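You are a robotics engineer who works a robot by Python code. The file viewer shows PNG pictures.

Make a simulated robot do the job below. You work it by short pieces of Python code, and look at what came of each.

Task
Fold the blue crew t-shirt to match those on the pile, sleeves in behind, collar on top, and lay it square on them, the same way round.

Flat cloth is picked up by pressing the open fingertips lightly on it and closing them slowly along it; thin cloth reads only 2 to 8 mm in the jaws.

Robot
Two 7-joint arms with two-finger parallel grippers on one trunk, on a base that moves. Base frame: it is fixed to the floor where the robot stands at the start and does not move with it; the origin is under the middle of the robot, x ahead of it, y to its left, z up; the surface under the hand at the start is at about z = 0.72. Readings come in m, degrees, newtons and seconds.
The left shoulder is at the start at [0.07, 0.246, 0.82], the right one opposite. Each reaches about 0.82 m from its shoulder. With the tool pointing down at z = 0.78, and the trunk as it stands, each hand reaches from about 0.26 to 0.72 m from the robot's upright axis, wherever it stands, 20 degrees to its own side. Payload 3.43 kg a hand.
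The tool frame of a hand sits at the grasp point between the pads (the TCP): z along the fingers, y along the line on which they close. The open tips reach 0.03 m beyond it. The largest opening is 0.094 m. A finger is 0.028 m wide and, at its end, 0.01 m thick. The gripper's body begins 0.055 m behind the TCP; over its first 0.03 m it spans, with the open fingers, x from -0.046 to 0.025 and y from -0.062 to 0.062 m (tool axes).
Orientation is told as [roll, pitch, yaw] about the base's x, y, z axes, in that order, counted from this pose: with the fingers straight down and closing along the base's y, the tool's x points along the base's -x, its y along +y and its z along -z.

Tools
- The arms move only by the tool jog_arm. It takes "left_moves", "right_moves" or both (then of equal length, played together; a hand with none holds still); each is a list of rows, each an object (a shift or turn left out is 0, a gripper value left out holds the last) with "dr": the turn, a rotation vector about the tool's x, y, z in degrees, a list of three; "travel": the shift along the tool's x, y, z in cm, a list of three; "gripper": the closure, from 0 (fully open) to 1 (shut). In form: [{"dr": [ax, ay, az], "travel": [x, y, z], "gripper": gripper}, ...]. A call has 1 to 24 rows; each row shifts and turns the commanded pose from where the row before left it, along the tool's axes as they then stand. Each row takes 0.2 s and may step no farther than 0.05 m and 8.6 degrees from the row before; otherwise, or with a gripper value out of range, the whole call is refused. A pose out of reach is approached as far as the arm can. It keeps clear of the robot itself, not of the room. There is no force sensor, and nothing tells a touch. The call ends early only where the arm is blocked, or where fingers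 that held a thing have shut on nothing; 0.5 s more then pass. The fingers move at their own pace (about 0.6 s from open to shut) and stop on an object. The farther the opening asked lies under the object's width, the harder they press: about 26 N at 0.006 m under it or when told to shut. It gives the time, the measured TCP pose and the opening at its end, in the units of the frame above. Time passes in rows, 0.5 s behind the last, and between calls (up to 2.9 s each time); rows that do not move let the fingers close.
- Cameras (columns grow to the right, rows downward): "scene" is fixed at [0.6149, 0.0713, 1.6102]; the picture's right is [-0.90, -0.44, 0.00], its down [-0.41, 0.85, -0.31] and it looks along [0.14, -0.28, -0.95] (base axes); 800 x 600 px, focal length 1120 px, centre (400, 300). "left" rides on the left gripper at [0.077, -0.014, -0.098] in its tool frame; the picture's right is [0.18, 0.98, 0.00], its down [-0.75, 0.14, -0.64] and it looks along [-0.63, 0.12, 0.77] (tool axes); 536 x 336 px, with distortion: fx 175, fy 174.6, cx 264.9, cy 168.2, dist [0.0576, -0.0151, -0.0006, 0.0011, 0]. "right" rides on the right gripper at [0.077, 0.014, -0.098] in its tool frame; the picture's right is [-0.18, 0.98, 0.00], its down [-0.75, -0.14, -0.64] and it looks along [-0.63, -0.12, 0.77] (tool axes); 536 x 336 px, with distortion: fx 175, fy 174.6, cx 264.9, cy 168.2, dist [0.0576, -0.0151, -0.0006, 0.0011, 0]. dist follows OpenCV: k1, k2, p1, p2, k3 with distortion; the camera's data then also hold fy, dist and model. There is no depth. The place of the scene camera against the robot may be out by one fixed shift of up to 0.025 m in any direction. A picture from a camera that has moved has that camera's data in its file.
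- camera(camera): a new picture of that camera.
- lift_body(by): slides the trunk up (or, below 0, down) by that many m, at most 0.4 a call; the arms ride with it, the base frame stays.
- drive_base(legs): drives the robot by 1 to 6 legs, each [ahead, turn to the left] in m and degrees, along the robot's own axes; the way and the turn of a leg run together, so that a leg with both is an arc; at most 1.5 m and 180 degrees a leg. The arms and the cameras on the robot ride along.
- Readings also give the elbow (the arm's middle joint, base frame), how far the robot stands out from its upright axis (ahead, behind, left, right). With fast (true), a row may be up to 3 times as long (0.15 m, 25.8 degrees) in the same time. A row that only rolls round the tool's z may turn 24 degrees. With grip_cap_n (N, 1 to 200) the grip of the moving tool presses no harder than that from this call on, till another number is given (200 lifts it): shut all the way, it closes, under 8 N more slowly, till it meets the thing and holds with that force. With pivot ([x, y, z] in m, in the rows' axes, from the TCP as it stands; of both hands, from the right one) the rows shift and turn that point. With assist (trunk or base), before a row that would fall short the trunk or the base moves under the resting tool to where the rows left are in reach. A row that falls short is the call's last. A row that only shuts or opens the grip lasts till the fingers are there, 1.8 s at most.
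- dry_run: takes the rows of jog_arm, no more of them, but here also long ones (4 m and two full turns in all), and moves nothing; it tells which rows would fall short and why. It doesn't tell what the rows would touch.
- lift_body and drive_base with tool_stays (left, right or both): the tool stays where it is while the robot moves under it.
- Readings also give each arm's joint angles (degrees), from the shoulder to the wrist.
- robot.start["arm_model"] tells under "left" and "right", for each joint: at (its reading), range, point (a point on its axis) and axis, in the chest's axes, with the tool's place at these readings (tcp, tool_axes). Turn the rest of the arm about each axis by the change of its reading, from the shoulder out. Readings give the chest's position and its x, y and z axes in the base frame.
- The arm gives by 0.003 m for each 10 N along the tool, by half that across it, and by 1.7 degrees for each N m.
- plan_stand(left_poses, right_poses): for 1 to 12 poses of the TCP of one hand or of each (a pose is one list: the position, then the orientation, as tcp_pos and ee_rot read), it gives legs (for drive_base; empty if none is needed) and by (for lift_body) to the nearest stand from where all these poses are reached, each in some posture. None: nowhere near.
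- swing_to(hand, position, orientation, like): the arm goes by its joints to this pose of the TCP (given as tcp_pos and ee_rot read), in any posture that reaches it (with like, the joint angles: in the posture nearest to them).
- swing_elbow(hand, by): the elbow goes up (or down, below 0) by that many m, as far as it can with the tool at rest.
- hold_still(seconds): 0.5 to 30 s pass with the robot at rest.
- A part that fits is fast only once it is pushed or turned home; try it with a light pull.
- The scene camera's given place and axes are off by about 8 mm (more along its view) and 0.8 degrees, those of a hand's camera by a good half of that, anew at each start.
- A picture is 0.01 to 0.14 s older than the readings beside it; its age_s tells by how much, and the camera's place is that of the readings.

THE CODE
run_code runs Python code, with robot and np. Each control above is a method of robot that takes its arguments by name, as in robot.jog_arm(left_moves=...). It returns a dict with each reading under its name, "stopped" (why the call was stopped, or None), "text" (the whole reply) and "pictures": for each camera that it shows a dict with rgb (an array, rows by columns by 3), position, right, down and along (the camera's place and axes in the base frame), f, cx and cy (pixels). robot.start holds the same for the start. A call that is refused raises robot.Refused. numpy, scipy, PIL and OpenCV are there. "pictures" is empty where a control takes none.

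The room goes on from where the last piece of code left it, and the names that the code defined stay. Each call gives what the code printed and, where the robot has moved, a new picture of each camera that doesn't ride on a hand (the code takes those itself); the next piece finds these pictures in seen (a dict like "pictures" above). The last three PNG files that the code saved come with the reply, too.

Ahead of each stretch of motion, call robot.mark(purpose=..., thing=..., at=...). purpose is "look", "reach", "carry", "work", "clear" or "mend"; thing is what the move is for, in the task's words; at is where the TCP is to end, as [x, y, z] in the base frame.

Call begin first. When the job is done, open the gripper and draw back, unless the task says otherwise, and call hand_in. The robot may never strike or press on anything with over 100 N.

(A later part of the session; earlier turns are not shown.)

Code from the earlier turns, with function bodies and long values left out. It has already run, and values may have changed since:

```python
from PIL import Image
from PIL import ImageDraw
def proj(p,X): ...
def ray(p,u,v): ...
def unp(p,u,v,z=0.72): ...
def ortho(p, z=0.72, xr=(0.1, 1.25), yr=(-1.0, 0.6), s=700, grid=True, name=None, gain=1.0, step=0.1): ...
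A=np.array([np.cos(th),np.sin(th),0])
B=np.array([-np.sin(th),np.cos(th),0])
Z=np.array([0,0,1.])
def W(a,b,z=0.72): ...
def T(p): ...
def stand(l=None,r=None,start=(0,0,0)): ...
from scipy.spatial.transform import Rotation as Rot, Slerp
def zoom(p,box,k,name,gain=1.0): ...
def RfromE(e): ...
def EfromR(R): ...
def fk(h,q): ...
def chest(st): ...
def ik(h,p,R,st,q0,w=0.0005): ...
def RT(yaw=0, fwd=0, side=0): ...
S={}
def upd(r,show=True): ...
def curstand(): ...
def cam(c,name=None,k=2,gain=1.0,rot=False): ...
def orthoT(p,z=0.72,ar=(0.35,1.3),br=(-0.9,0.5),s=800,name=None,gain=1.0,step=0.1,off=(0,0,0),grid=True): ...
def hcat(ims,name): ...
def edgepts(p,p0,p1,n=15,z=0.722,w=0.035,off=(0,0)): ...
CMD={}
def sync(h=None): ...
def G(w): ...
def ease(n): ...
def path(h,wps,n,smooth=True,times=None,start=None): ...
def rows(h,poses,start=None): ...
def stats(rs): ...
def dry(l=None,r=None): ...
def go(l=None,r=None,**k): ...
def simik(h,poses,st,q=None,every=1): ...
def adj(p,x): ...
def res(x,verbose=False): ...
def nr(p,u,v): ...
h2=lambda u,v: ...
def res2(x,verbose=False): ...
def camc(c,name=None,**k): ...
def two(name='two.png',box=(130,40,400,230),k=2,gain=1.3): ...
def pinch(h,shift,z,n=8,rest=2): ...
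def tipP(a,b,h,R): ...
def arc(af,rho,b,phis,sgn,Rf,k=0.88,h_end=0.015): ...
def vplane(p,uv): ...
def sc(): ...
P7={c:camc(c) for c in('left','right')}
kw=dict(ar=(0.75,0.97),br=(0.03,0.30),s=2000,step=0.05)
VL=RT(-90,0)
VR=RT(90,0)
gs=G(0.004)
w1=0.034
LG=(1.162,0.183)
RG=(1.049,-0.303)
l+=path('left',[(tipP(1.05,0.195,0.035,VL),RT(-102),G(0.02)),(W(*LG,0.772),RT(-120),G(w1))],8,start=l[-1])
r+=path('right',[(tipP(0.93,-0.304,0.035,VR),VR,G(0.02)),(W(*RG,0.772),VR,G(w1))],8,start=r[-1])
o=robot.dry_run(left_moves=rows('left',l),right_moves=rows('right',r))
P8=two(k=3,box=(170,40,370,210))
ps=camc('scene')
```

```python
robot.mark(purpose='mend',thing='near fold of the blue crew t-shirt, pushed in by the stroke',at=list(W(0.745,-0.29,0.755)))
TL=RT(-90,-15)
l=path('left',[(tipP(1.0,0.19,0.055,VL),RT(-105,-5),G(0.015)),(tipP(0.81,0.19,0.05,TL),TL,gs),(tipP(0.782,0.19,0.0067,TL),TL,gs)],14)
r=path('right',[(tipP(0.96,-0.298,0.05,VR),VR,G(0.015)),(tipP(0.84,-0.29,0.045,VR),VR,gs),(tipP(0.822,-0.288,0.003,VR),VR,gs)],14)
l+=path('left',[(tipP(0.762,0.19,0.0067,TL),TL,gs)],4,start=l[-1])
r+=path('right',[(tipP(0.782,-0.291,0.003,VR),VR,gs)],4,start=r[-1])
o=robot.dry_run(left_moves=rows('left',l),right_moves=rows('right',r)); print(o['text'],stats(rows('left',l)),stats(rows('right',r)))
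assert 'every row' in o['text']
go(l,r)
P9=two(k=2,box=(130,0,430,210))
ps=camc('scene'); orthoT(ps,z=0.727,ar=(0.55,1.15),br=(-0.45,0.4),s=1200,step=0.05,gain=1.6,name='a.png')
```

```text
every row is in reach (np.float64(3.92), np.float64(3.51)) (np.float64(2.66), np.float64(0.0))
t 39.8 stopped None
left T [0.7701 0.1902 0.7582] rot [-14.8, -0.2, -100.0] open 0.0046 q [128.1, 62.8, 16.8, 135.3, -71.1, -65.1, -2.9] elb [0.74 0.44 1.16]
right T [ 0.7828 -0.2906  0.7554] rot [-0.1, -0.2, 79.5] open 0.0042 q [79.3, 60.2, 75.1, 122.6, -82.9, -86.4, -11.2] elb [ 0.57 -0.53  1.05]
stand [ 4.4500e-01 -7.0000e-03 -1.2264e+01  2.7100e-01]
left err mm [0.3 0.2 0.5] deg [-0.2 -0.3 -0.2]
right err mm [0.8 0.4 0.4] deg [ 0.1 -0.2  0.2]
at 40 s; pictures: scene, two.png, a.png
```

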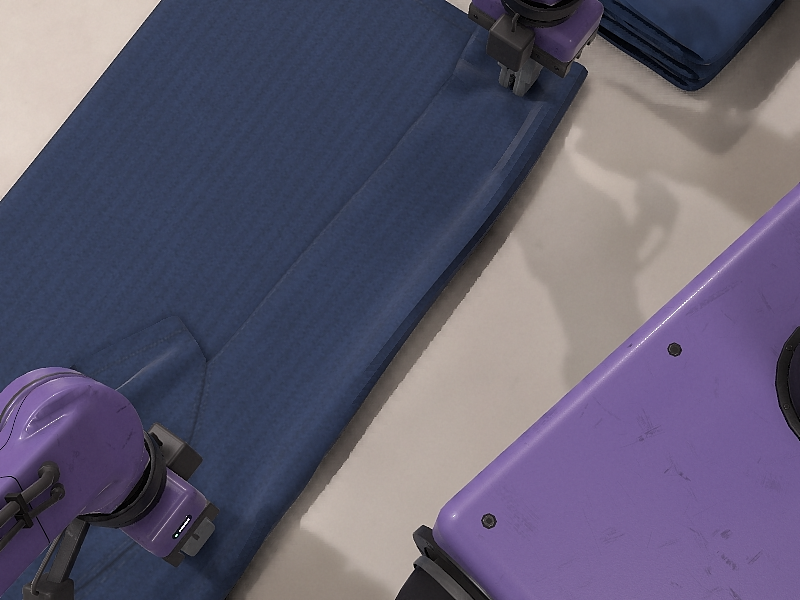

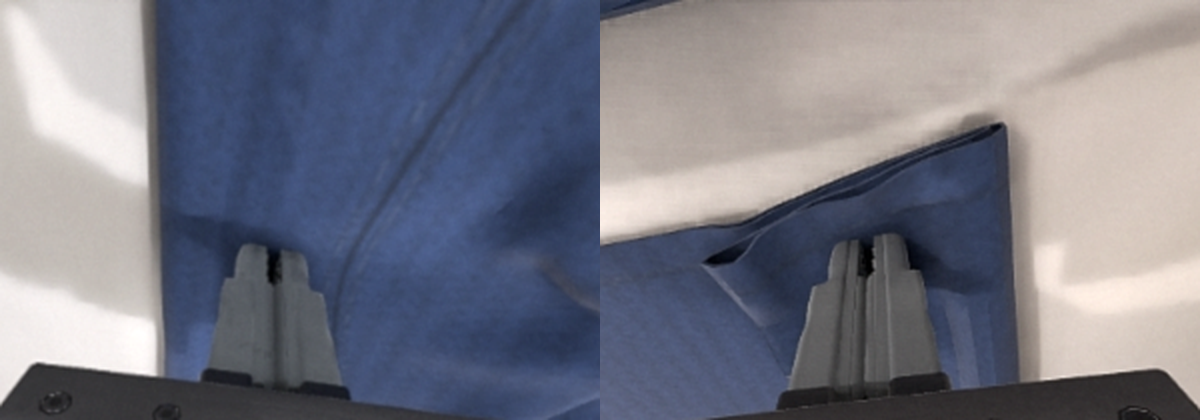

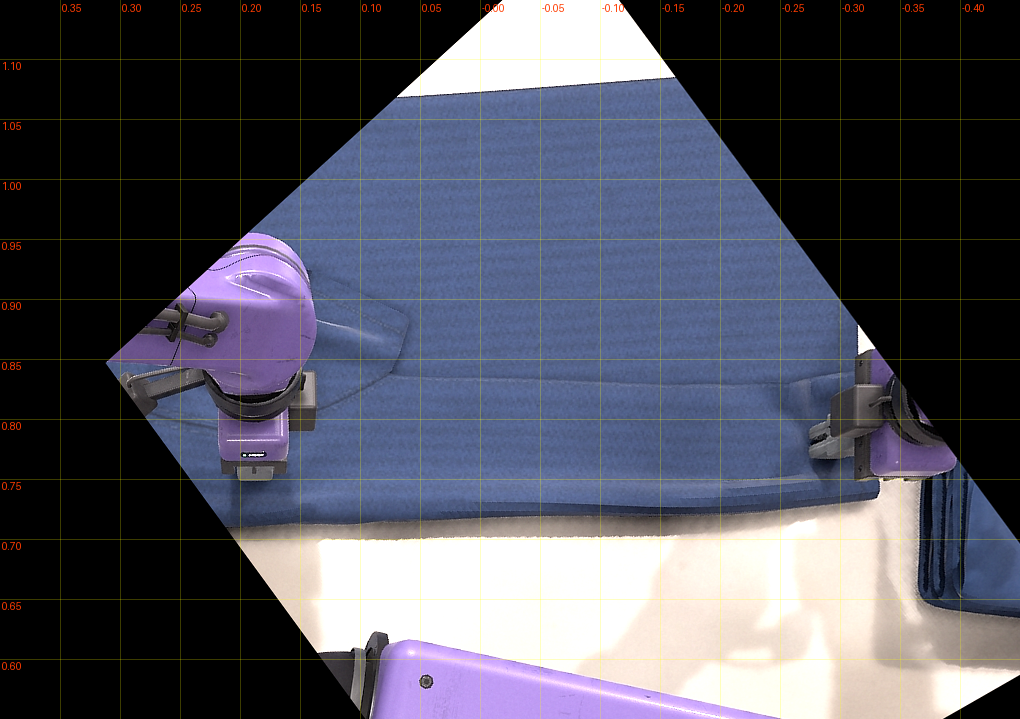

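```python
l=path('left',[(tipP(0.760,0.19,0.0055,TL),TL,gs),(tipP(0.732,0.19,0.0055,TL),TL,gs)],6,times=[1,6])
r=path('right',[(tipP(0.754,-0.293,0.003,VR),VR,gs)],6)
o=robot.dry_run(left_moves=rows('left',l),right_moves=rows('right',r)); print(o['text'])
assert 'every row' in o['text']
go(l,r)
P9=two(k=2,box=(130,0,430,210))
ps=camc('scene'); orthoT(ps,z=0.727,ar=(0.55,1.15),br=(-0.45,0.4),s=1200,step=0.05,gain=1.6,name='a.png')
```

```text
every row is in reach
t 41.4 stopped None
left T [0.7399 0.1904 0.7572] rot [-14.8, -0.2, -100.0] open 0.0046 q [131.0, 64.6, 12.1, 140.8, -76.3, -64.8, 1.5] elb [0.73 0.45 1.15]
right T [ 0.7545 -0.2932  0.7556] rot [0.0, -0.2, 79.5] open 0.0042 q [78.8, 64.8, 74.3, 128.3, -85.0, -86.9, -9.5] elb [ 0.55 -0.54  1.05]
stand [ 4.4500e-01 -7.0000e-03 -1.2264e+01  2.6900e-01]
left err mm [0.1 0.4 0.7] deg [-0.2 -0.3 -0.2]
right err mm [ 0.5 -0.2  0.6] deg [ 0.  -0.2  0.2]
at 41 s; pictures: scene, two.png, a.png
```

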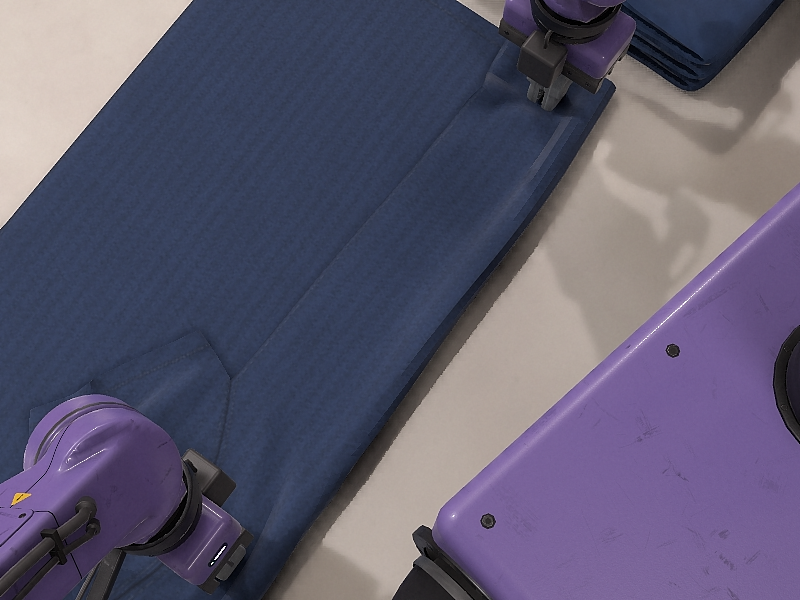

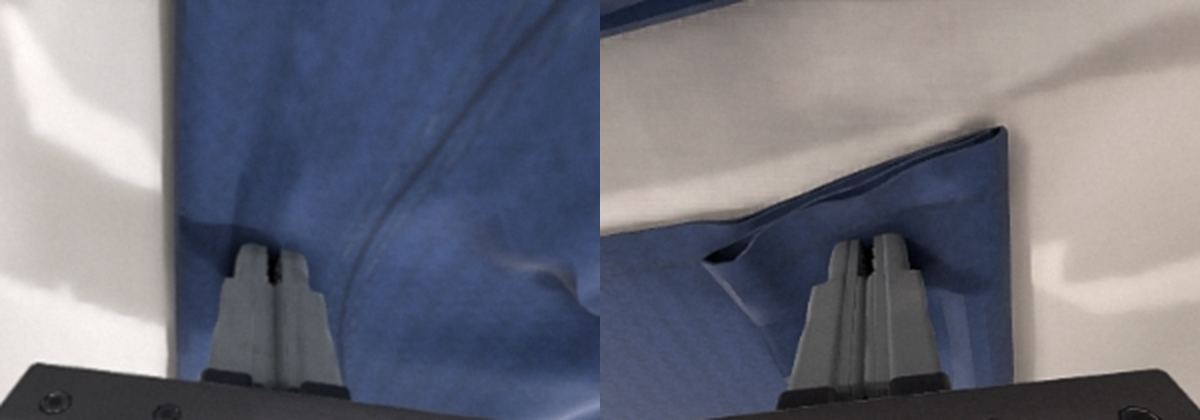

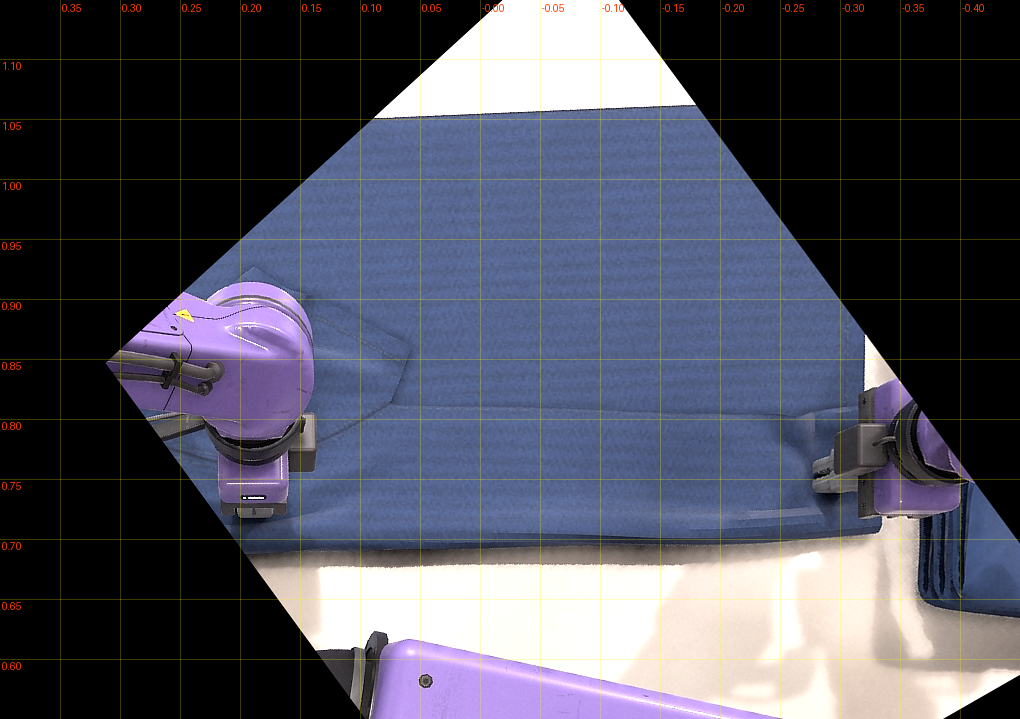

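```python
LG=(1.147,0.187); RG=(1.051,-0.292)
robot.mark(purpose='reach',thing='far sleeve and hem corner of the blue crew t-shirt',at=list(W(*LG,0.752)))
l=path('left',[(tipP(0.742,0.19,0.04,RT(-90,-20)),RT(-90,-20),gs),(tipP(0.95,0.19,0.06,VL),RT(-105,-8),G(0.02)),(W(*LG,0.770),RT(-118),G(w1))],15,times=[2.5,8,15])
r=path('right',[(tipP(0.757,-0.293,0.04,VR),VR,gs),(tipP(0.92,-0.293,0.055,VR),VR,G(0.02)),(W(*RG,0.770),RT(92),G(w1))],15,times=[2.5,8,15])
o=robot.dry_run(left_moves=rows('left',l),right_moves=rows('right',r)); print(o['text'],stats(rows('left',l)),stats(rows('right',r)))
assert 'every row' in o['text'] and stats(rows('left',l))[0]<5
go(l,r)
P10={c:camc(c) for c in('left','right')}
def tipsmark(im,h,ar,br,s):
    p,R,g=CMD[h]; w=S[h+'_opening']; d=ImageDraw.Draw(im)
    for sg in(-1,1):
        pts=[T(p+R@np.array([x,sg*(w/2+y),0.03])) for x,y in[(-.014,0),(.014,0),(.014,.01),(-.014,.01),(-.014,0)]]
        d.line([((br[1]-q[1])*s,(ar[1]-q[0])*s) for q in pts],fill=(255,0,0))
    return im
def around(h,p,z=0.724,rad=0.09,s=3000,gain=1.4):
    c=T(CMD[h][0]); ar=(c[0]-rad,c[0]+rad); br=(c[1]-rad,c[1]+rad)
    return tipsmark(orthoT(p,z=z,ar=ar,br=br,s=s,step=0.02,gain=gain),h,ar,br,s)
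hcat([around(h,P10[h]) for h in P10],'b.png')
ps=camc('scene'); orthoT(ps,z=0.727,ar=(0.55,1.15),br=(-0.45,0.4),s=1200,step=0.05,gain=1.6,name='a.png')
```

```text
every row is in reach (np.float64(5.53), np.float64(4.31)) (np.float64(4.72), np.float64(0.35))
Traceback (most recent call last):
  File "code26", line 7, in <module>
    assert 'every row' in o['text'] and stats(rows('left',l))[0]<5
           ^^^^^^^^^^^^^^^^^^^^^^^^^^^^^^^^^^^^^^^^^^^^^^^^^^^^^^^
AssertionError
at 41 s; pictures: scene
```

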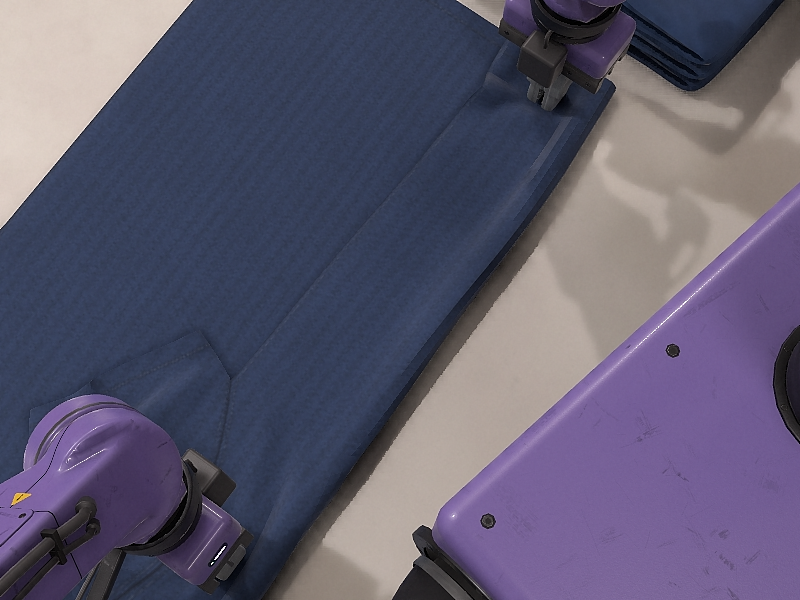

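```python
def chk(l=None,r=None):
    kw={}
    if l: kw['left_moves']=rows('left',l)
    if r: kw['right_moves']=rows('right',r)
    o=robot.dry_run(**kw); st=[stats(v) for v in kw.values()]
    print(o['text'],[(float(a),float(b)) for a,b in st])
    return 'every row' in o['text'] and all(a<=5 and b<=8.6 for a,b in st)
l=path('left',[(tipP(0.742,0.19,0.04,RT(-90,-20)),RT(-90,-20),gs),(tipP(0.95,0.19,0.06,VL),RT(-105,-8),G(0.02)),(W(*LG,0.770),RT(-118),G(w1))],18,times=[2,8,15])
r=path('right',[(tipP(0.757,-0.293,0.04,VR),VR,gs),(tipP(0.92,-0.293,0.055,VR),VR,G(0.02)),(W(*RG,0.770),RT(92),G(w1))],18,times=[2,8,15])
assert chk(l,r)
go(l,r)
P10={c:camc(c) for c in('left','right')}
def tipsmark(im,h,ar,br,s):
    p,R,g=CMD[h]; w=S[h+'_opening']; d=ImageDraw.Draw(im)
    for sg in(-1,1):
        pts=[T(p+R@np.array([x,sg*(w/2+y),0.03])) for x,y in[(-.014,0),(.014,0),(.014,.01),(-.014,.01),(-.014,0)]]
        d.line([((br[1]-q[1])*s,(ar[1]-q[0])*s) for q in pts],fill=(255,0,0))
    return im
def around(h,p,z=0.724,rad=0.09,s=3000,gain=1.4):
    c=T(CMD[h][0]); ar=(c[0]-rad,c[0]+rad); br=(c[1]-rad,c[1]+rad)
    return tipsmark(orthoT(p,z=z,ar=ar,br=br,s=s,step=0.02,gain=gain),h,ar,br,s)
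hcat([around(h,P10[h]) for h in P10],'b.png')
ps=camc('scene'); orthoT(ps,z=0.727,ar=(0.55,1.15),br=(-0.45,0.4),s=1200,step=0.05,gain=1.6,name='a.png')
```

```text
every row is in reach [(4.17, 3.32), (3.61, 0.29)]
t 46.0 stopped None
left T [1.1466 0.1876 0.7701] rot [0.0, 0.0, -128.4] open 0.0334 q [94.0, 28.8, 48.1, 47.2, -36.5, -76.2, -74.8] elb [0.85 0.28 1.09]
right T [ 1.051  -0.2922  0.7694] rot [0.2, 0.2, 81.7] open 0.0346 q [79.2, 12.7, 85.0, 41.1, -64.0, -92.5, -47.6] elb [ 0.73 -0.36  1.03]
stand [ 4.4600e-01 -7.0000e-03 -1.2264e+01  2.7100e-01]
left err mm [-0.4  0.6  0.1] deg [ 0.  -0.   0.1]
right err mm [-0.  -0.2 -0.6] deg [-0.2  0.2  0. ]
at 46 s; pictures: scene, b.png, a.png
```

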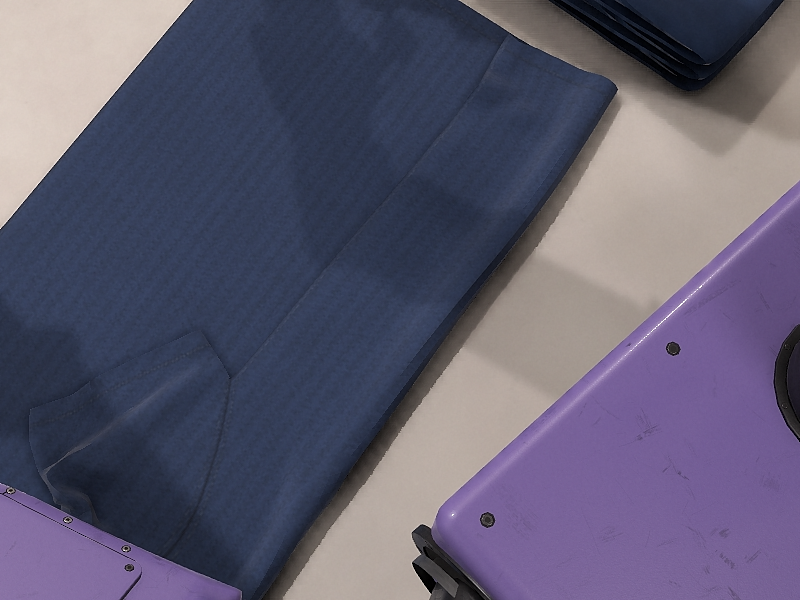

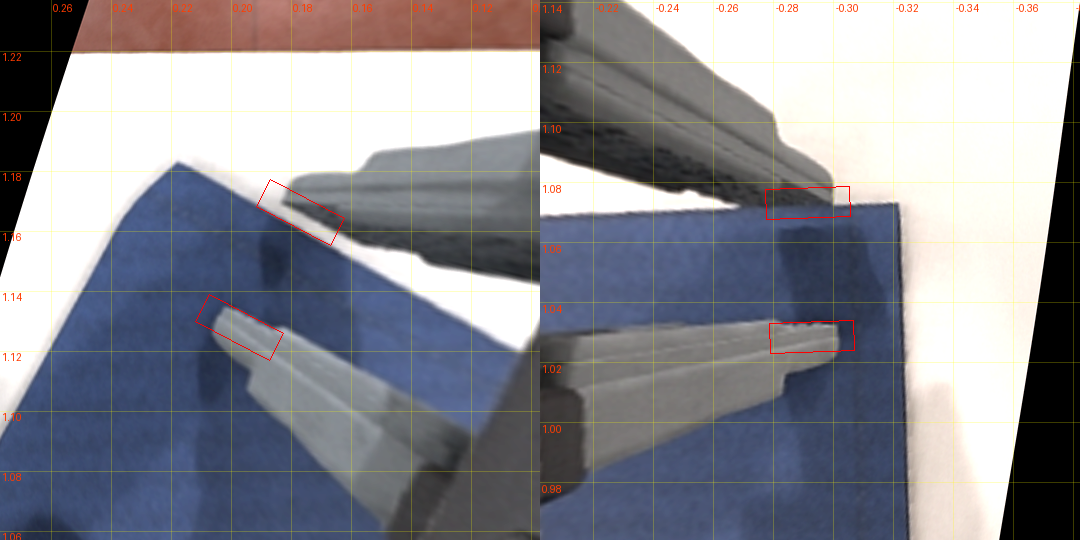

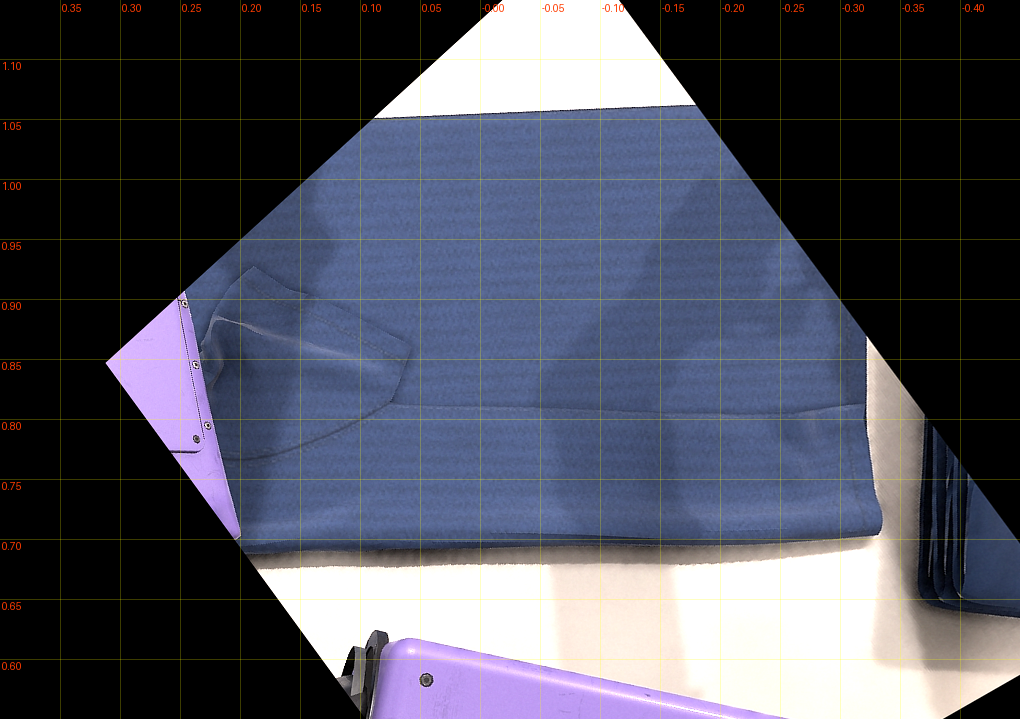

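```python
def pinch(h,shift,n=6,lag=2,start=None,Rend=None,dz=0):
    p,R,g=start or CMD[h]; t0=T(p); out=[]
    for i in range(1,n+lag+1):
        f=min(1,i/n); fg=float(np.clip((i-lag)/n,0,1))
        Ri=R if Rend is None else Slerp([0,1],Rot.from_matrix([R,Rend]))(f).as_matrix()
        out.append((W(t0[0]+shift[0]*f,t0[1]+shift[1]*f,t0[2]+dz*f),Ri,g+(1-g)*fg))
    return out+[out[-1]]
LG=(1.151,0.2015);RG=(1.051,-0.297)
l=path('left',[(W(*LG,0.762),None,None),(W(*LG,0.7497),None,None)],5)
r=path('right',[(W(*RG,0.762),None,None),(W(*RG,0.7497),None,None)],5)
l+=[l[-1]];r+=[r[-1]]
l+=pinch('left',(-0.015*0.883,0.015*0.469),start=l[-1]); r+=pinch('right',(-0.015,-0.0005),start=r[-1])
assert chk(l,r)
go(l,r)
P11=two(k=3,box=(170,40,370,210))
```

```text
every row is in reach [(0.74, 0.0), (0.5, 0.0)]
t 54.5 stopped None
left T [1.1372 0.2098 0.7522] rot [0.5, 0.0, -128.3] open 0.0046 q [92.9, 32.8, 49.0, 50.7, -40.2, -73.0, -75.9] elb [0.85 0.3  1.08]
right T [ 1.0357 -0.2971  0.753 ] rot [-0.3, 0.1, 81.7] open 0.0053 q [77.6, 17.3, 85.1, 48.4, -66.8, -90.0, -45.7] elb [ 0.72 -0.38  1.03]
stand [ 4.4400e-01 -7.0000e-03 -1.2264e+01  2.7000e-01]
left err mm [-0.5  1.3  2.5] deg [-0.5 -0.   0. ]
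right err mm [-0.3  0.4  3.3] deg [ 0.3  0.1 -0. ]
at 55 s; pictures: scene, two.png
```

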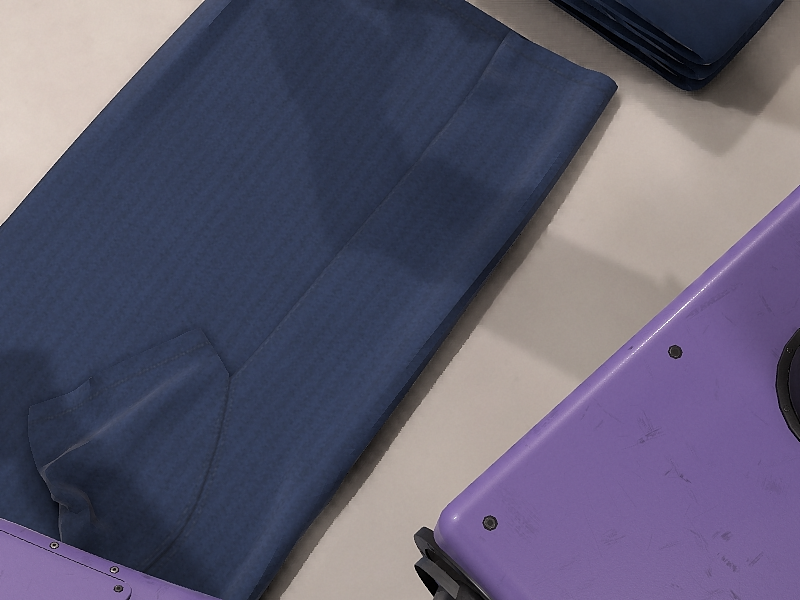

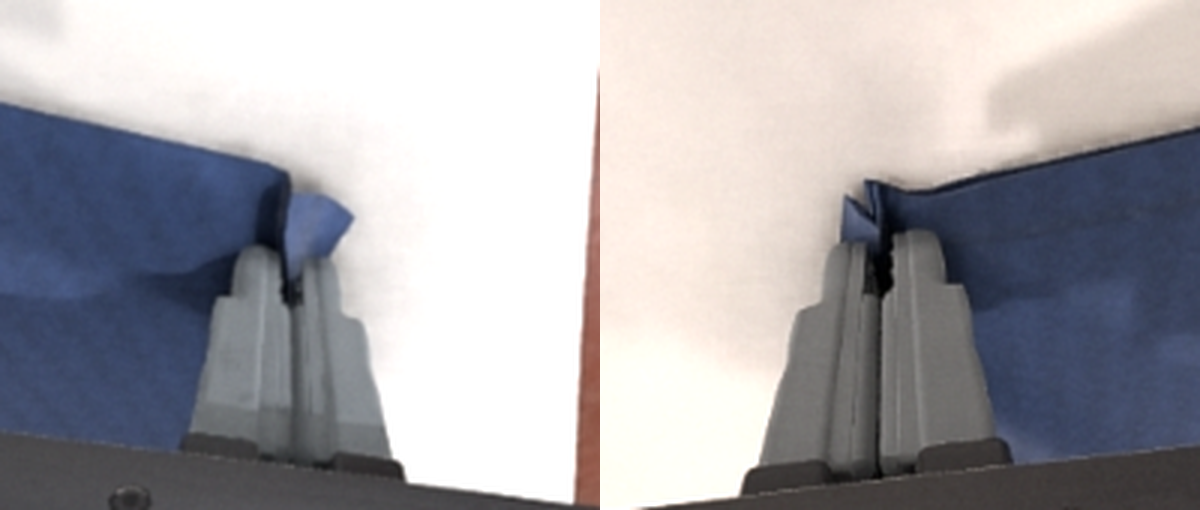

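```python
def segd(P0,P1,Q0,Q1):
    t=np.linspace(0,1,12)[:,None]; return np.linalg.norm((P0+t*(P1-P0))[:,None]-(Q0+t*(Q1-Q0))[None],axis=-1).min()
def sols(h,p,R,st,q0):
    out=[]
    for d2 in(-50,-25,0,25,50):
        q=np.array(q0,float); q[1]+=d2; q[2]+=d2*0.5
        q,e,er,pts=ik(h,p,R,st,q)
        if e<0.001: out.append((q,np.array([pts[1],pts[3],pts[5],p])))
    return out
def armd(a,b): return min(segd(a[i],a[i+1],b[j],b[j+1]) for i in range(3) for j in range(3))
def pair(pl,Rl,pr,Rr,st,ql=(110,45,35,80,-50,-70,50),qr=(80,30,75,60,-60,-90,40)):
    a=sols('left',pl,Rl,st,ql);b=sols('right',pr,Rr,st,qr)
    if not a or not b: print(st,'no',len(a),len(b));return
    ds=np.array([[armd(x[1],y[1]) for y in b] for x in a]); i,j=np.unravel_index(ds.argmax(),ds.shape)
    print(st,'dist min/max',ds.min().round(3),ds.max().round(3),a[i][0].round(0),b[j][0].round(0),'elbows',T(a[i][1][1]).round(2),T(b[j][1][1]).round(2))
for st in([0.415,-0.01,10,0.27],[0.415,-0.01,18,0.27],[0.40,-0.01,25,0.27],[0.415,-0.01,18,0.35]):
    pair(W(0.905,0.335,0.752),RT(0),W(0.712,0.335,0.752),RT(0),st)
print('end')
for bb in(-0.3,-0.2,-0.1):
  for st in([0.415,-0.01,-20,0.27],[0.41,-0.01,-30,0.27]):
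    Re=RT(0,0,40); print(bb,end=' '); pair(tipP(0.925,bb,0.03,Re),Re,tipP(0.73,bb,0.03,Re),Re,st)
print('far fold end')
for st in([0.415,-0.01,10,0.27],[0.415,-0.01,18,0.27]):
  for tl in (25,40):
    pair(tipP(0.76,0.198,0.02,RT(-62,tl)),RT(-62,tl),tipP(0.895,-0.3,0.02,RT(92,tl)),RT(92,tl),st,ql=S['left_joint angles'],qr=S['right_joint angles'])
# column outline from the close pictures
b0=-0.007
```

```text
[0.415, -0.01, 10, 0.27] no 5 0
[0.415, -0.01, 18, 0.27] no 5 0
[0.4, -0.01, 25, 0.27] dist min/max 0.083 0.103 [100.   4.  38.  59. -31. -65.  29.] [ 76. -18.  78.  57. -70. -92. 129.] elbows [0.62 0.37 1.12] [0.75 0.01 1.02]
[0.415, -0.01, 18, 0.35] no 5 0
end
-0.3 [0.415, -0.01, -20, 0.27] no 0 5
-0.3 [0.41, -0.01, -30, 0.27] no 0 5
-0.2 [0.415, -0.01, -20, 0.27] no 0 5
-0.2 [0.41, -0.01, -30, 0.27] no 0 5
-0.1 [0.415, -0.01, -20, 0.27] dist min/max 0.175 0.181 [  92.  -12.   44.   49.  -27. -119.  113.] [ 59.  43.  92. 118. -75. -61.  61.] elbows [0.8  0.03 1.08] [ 0.52 -0.5   0.97]
-0.1 [0.41, -0.01, -30, 0.27] dist min/max 0.179 0.19 [  99.    3.   41.   67.  -28. -111.  116.] [ 61.  29.  92. 107. -70. -67.  57.] elbows [0.84 0.02 1.11] [ 0.49 -0.47  0.96]
far fold end
[0.415, -0.01, 10, 0.27] dist min/max 0.447 0.484 [  68.   60.   78.  140. -121.  -87.   43.] [ 150.   64.   -9.  130. -124.  -43.    7.] elbows [0.55 0.5  1.02] [ 0.66 -0.48  1.18]
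[0.415, -0.01, 10, 0.27] no 0 5
[0.415, -0.01, 18, 0.27] dist min/max 0.43 0.459 [  68.   49.   80.  133. -118.  -87.   38.] [ 165.   56.  -33.  135. -140.  -34.   22.] elbows [0.53 0.5  1.01] [ 0.7  -0.44  1.23]
[0.415, -0.01, 18, 0.27] dist min/max 0.431 0.461 [  52.   54.   84.  138. -147.  -85.   41.] [  79.  111.   58.  139. -156.  -52.    6.] elbows [0.48 0.5  0.97] [ 0.57 -0.51  1.09]
at 55 s; pictures: none, as the robot has not moved
```

```python
import time
def chestd(pts,st):
    c,Rc=chest(st); t=np.linspace(0,1,10)[:,None]
    Pp=np.vstack([pts[1]+t*(pts[2]-pts[1]),pts[2]+t*(pts[3]-pts[2])]); l=(Pp-c)@Rc
    lo=np.array([-0.2,-0.18,-0.10]);hi=np.array([0.135,0.18,0.10])
    return np.linalg.norm(np.maximum(np.maximum(lo-l,l-hi),0),axis=1).min()
def sols(h,p,R,st,q0,ds=(-30,0,30)):
    out=[]
    for d2 in ds:
        q=np.array(q0,float); q[1]+=d2; q[2]+=d2*0.5
        q,e,er,pts=ik(h,p,R,st,q)
        if e<0.001: out.append((q,np.array([pts[1],pts[3],pts[5],p])))
    return out
def pair2(pl,Rl,pr,Rr,st,ql=(110,35,35,80,-40,-70,50),qr=(75,25,75,90,-70,-80,70)):
    a=sols('left',pl,Rl,st,ql);b=sols('right',pr,Rr,st,qr)
    if not a or not b: return f'no{len(a)}{len(b)}'
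    ds=np.array([[armd(x[1],y[1]) for y in b] for x in a])
    return f'{ds.min():.2f}-{ds.max():.2f} c{max(chestd(y[1],st) for y in b):.2f}'
t0=time.time()
for st in([0.445,-0.007,-12,0.27],[0.43,-0.003,-22,0.27],[0.42,-0.007,0,0.27],[0.445,-0.007,0,0.33],[0.445,-0.06,-5,0.27]):
    print(st,{bb:pair2(W(0.925,bb,0.752),RT(0),W(0.73,bb,0.752),RT(0),st) for bb in(-0.295,0.0,0.07,0.13)})
print(time.time()-t0)
zoom(sc(),(380,150,800,600),2,'a.png')
ps=sc()
for z in(1.15,1.19,1.23): print(z,[T(unp(ps,u,v,z)).round(3) for u,v in[(440,515),(799,183)]])
```

```text
[0.445, -0.007, -12, 0.27] {-0.295: 'no03', 0.0: '0.19-0.19 c0.15', 0.07: '0.19-0.19 c0.14', 0.13: '0.18-0.18 c0.13'}
[0.43, -0.003, -22, 0.27] {-0.295: '0.18-0.18 c0.23', 0.0: '0.19-0.19 c0.15', 0.07: '0.19-0.19 c0.13', 0.13: 'no30'}
[0.42, -0.007, 0, 0.27] {-0.295: 'no03', 0.0: '0.17-0.18 c0.18', 0.07: '0.17-0.17 c0.18', 0.13: '0.17-0.17 c0.18'}
[0.445, -0.007, 0, 0.33] {-0.295: 'no03', 0.0: '0.18-0.18 c0.18', 0.07: '0.18-0.18 c0.18', 0.13: '0.18-0.18 c0.18'}
[0.445, -0.06, -5, 0.27] {-0.295: 'no03', 0.0: '0.18-0.18 c0.15', 0.07: '0.18-0.18 c0.15', 0.13: '0.17-0.18 c0.14'}
3.356515884399414
1.15 [array([0.599, 0.117, 1.15 ]), array([ 0.555, -0.096,  1.15 ])]
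1.19 [array([0.597, 0.123, 1.19 ]), array([ 0.557, -0.072,  1.19 ])]
1.23 [array([0.596, 0.128, 1.23 ]), array([ 0.56 , -0.049,  1.23 ])]
at 55 s; pictures: a.png
```

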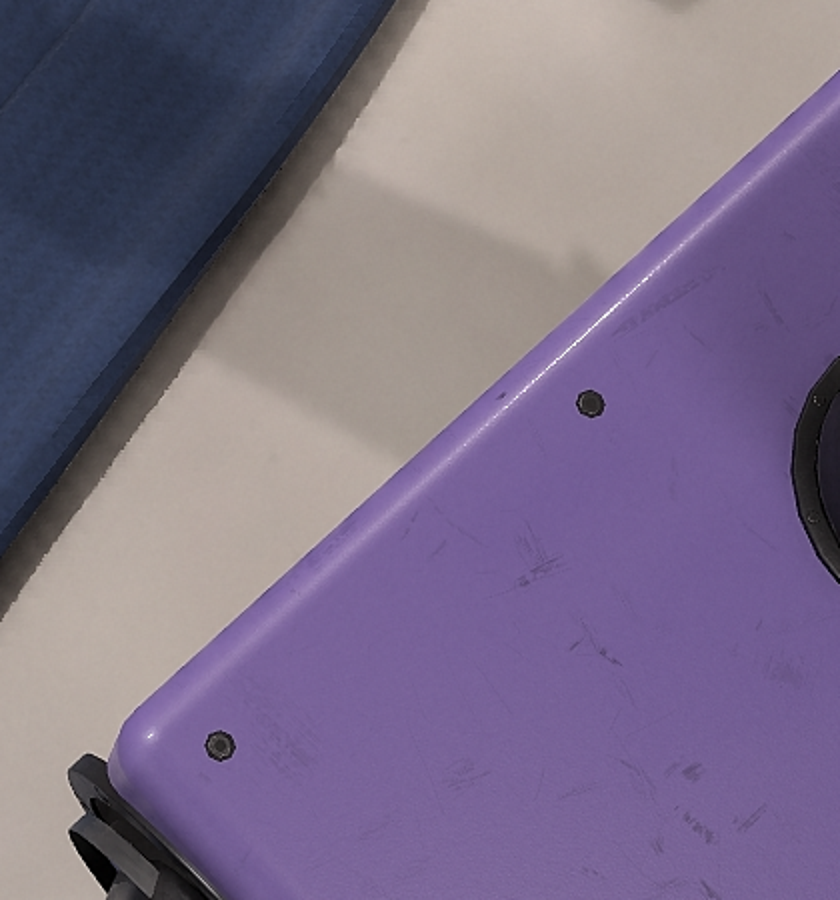

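```python
eps=np.radians(2); nF=np.array([np.cos(eps),np.sin(eps)]); fF=-np.sin(eps)*A+np.cos(eps)*B
def Rfold(Rp,phi,beta):
    e=np.cross(Z,Rp[:,1]); e=e*np.sign(e@B)
    return Rot.from_rotvec(-fF*np.radians(phi)).as_matrix()@Rot.from_rotvec(e*np.radians(beta)).as_matrix()@Rp
RpL,RpR=CMD['left'][1],CMD['right'][1]
FL=np.array([0.944,0.203]);rhoL=0.193; FR=np.array([0.961,-0.300]);rhoR=0.075
def wpF(F,rho,Rp,x,h,phi,beta,g=1.0):
    R=Rfold(Rp,phi,beta); q=F+nF*x*rho; return (tipP(q[0],q[1],h*rho,R),R,g)
wl=[wpF(FL,rhoL,RpL,*w) for w in[(0.88,0.22,20,20),(0.56,0.57,50,50),(0.15,0.81,85,83),(-0.27,0.70,115,103)]]
wr=[wpF(FR,rhoR,RpR,*w) for w in[(0.88,0.28,20,20),(0.58,0.63,50,48),(0.15,0.86,85,77),(-0.27,0.76,115,97)]]
l=path('left',wl,13,times=[1,2.3,3.6,4.7]);r=path('right',wr,13,times=[1,2.3,3.6,4.7])
robot.mark(purpose='work',thing='far side and sleeve of the blue crew t-shirt',at=list(W(0.77,0.195,0.79)))
assert chk(l,r)
go(l,r)
o=upd(robot.drive_base(legs=[[-0.135,8]],tool_stays='both'))
if o['stopped']: print(o['text'])
sync()
P12={c:camc(c,c+'.png') for c in('left','right')}
ps=camc('scene'); orthoT(ps,z=0.727,ar=(0.55,1.15),br=(-0.45,0.4),s=1200,step=0.05,gain=1.6,name='a.png')
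```

```text
every row is in reach [(3.28, 5.98), (1.4, 3.17)]
t 58.4 stopped None
left T [0.8885 0.1866 0.8832] rot [15.1, 26.8, -84.7] open 0.0042 q [147.1, 22.9, 20.3, 128.9, -54.3, -75.0, 23.2] elb [0.75 0.28 1.3 ]
right T [ 0.9317 -0.3013  0.8069] rot [-17.9, -0.1, 81.6] open 0.0034 q [81.3, 51.0, 83.8, 105.5, -89.7, -77.9, -22.5] elb [ 0.62 -0.51  1.06]
stand [ 4.4500e-01 -7.0000e-03 -1.2264e+01  2.7000e-01]
left err mm [0.6 0.2 0.3] deg [ 0.1 -0.2  0.1]
right err mm [ 0.2 -0.2 -0.6] deg [-0.1 -0.1  0.1]
t 62.3 stopped None
left T [0.8855 0.1883 0.8835] rot [15.3, 27.1, -84.4] open 0.0042 q [125.6, 10.3, 31.1, 87.9, -45.0, -83.2, 4.3] elb [0.65 0.27 1.24]
right T [ 0.9305 -0.2993  0.8069] rot [-17.9, 0.0, 82.0] open 0.0034 q [81.3, 44.9, 86.2, 77.8, -82.2, -74.5, -39.1] elb [ 0.57 -0.44  1.05]
stand [ 0.31   0.012 -4.066  0.27 ]
at 63 s; pictures: scene, left.png, right.png, a.png
```

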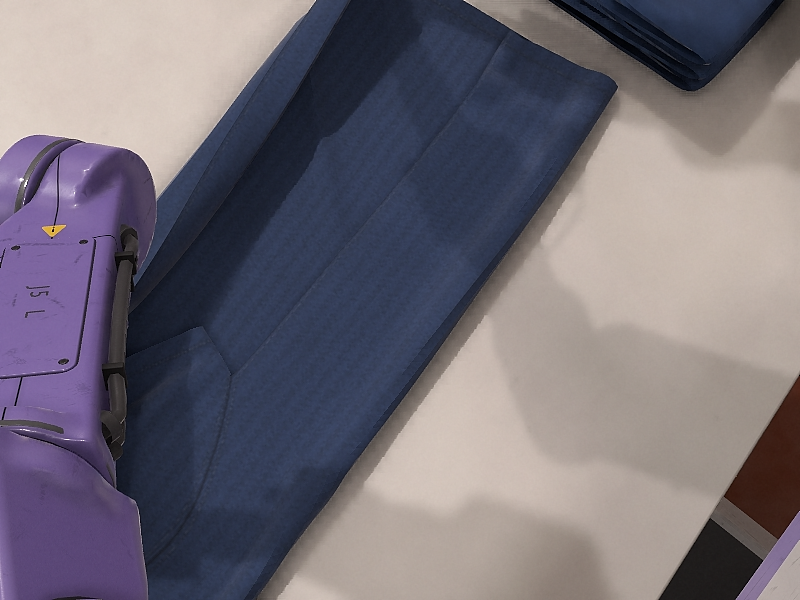

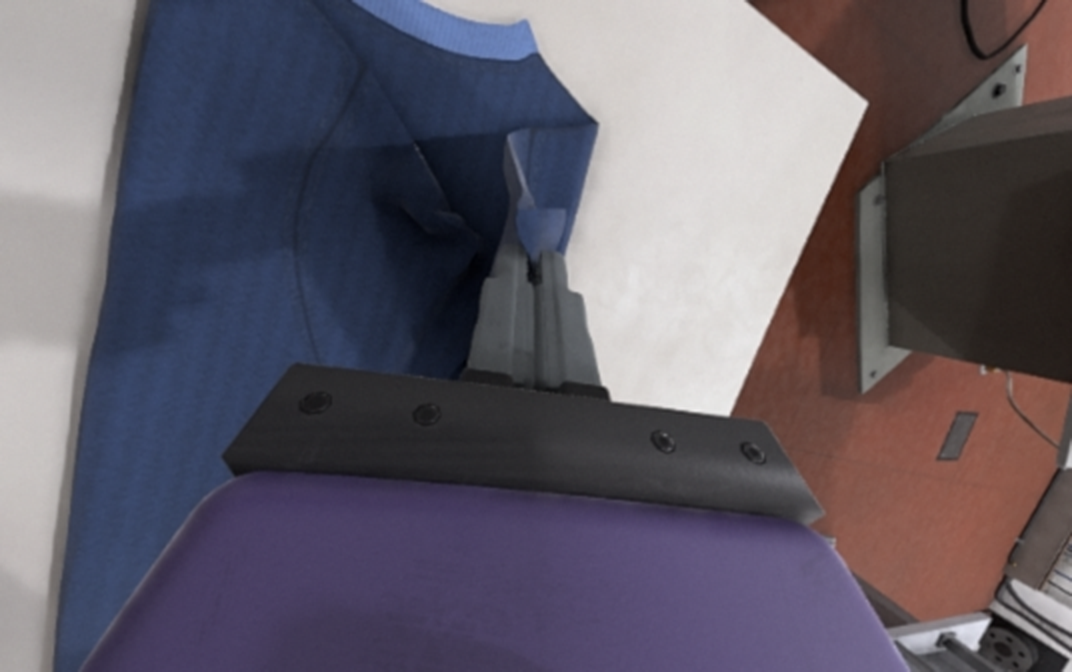

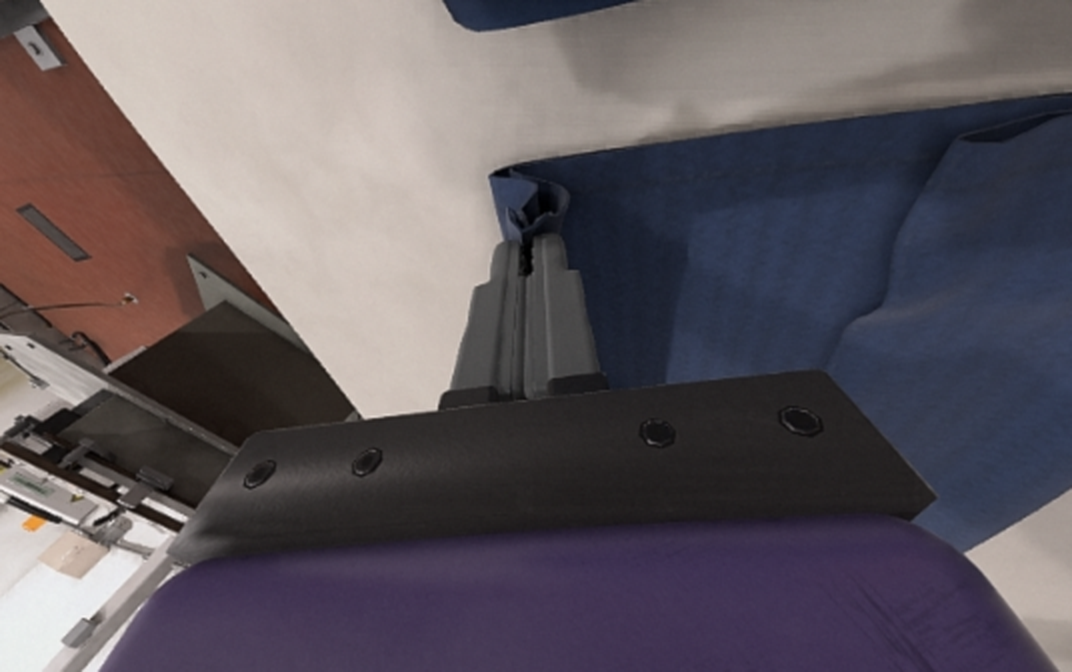

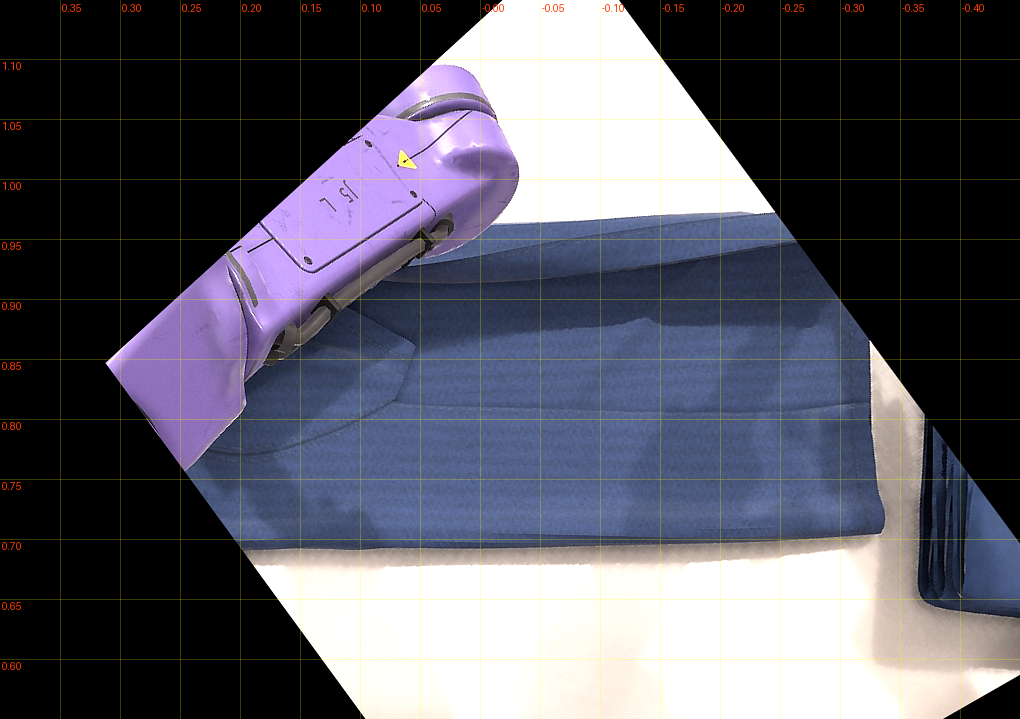

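```python
wl=[wpF(FL,rhoL,RpL,*w) for w in[(-0.56,0.47,145,122),(-0.83,0.24,170,135)]]
wr=[wpF(FR,rhoR,RpR,*w) for w in[(-0.52,0.62,145,114),(-0.74,0.46,170,128)]]
l=path('left',wl,8,times=[1,2]);r=path('right',wr,8,times=[1,2])
assert chk(l,r)
go(l,r)
P13={c:camc(c,c+'.png') for c in('left','right')}
ps=camc('scene'); orthoT(ps,z=0.73,ar=(0.55,1.15),br=(-0.45,0.4),s=1200,step=0.05,gain=1.6,name='a.png')
```

```text
every row is in reach [(2.27, 5.09), (0.82, 4.04)]
t 65.7 stopped None
left T [0.7699 0.1866 0.7929] rot [36.3, 4.9, -68.8] open 0.0042 q [131.6, -1.0, 20.6, 124.4, -93.6, -53.8, 74.3] elb [0.63 0.22 1.26]
right T [ 0.8857 -0.3028  0.7788] rot [-41.9, -0.1, 81.5] open 0.003 q [72.5, 61.2, 83.5, 102.9, -128.7, -49.4, -16.3] elb [ 0.5  -0.49  1.04]
stand [ 0.31   0.012 -4.082  0.269]
left err mm [0.1 0.3 0.5] deg [ 0.  -0.1  0. ]
right err mm [ 0.2 -0.2  0. ] deg [-0.1  0.1  0.2]
at 66 s; pictures: scene, left.png, right.png, a.png
```

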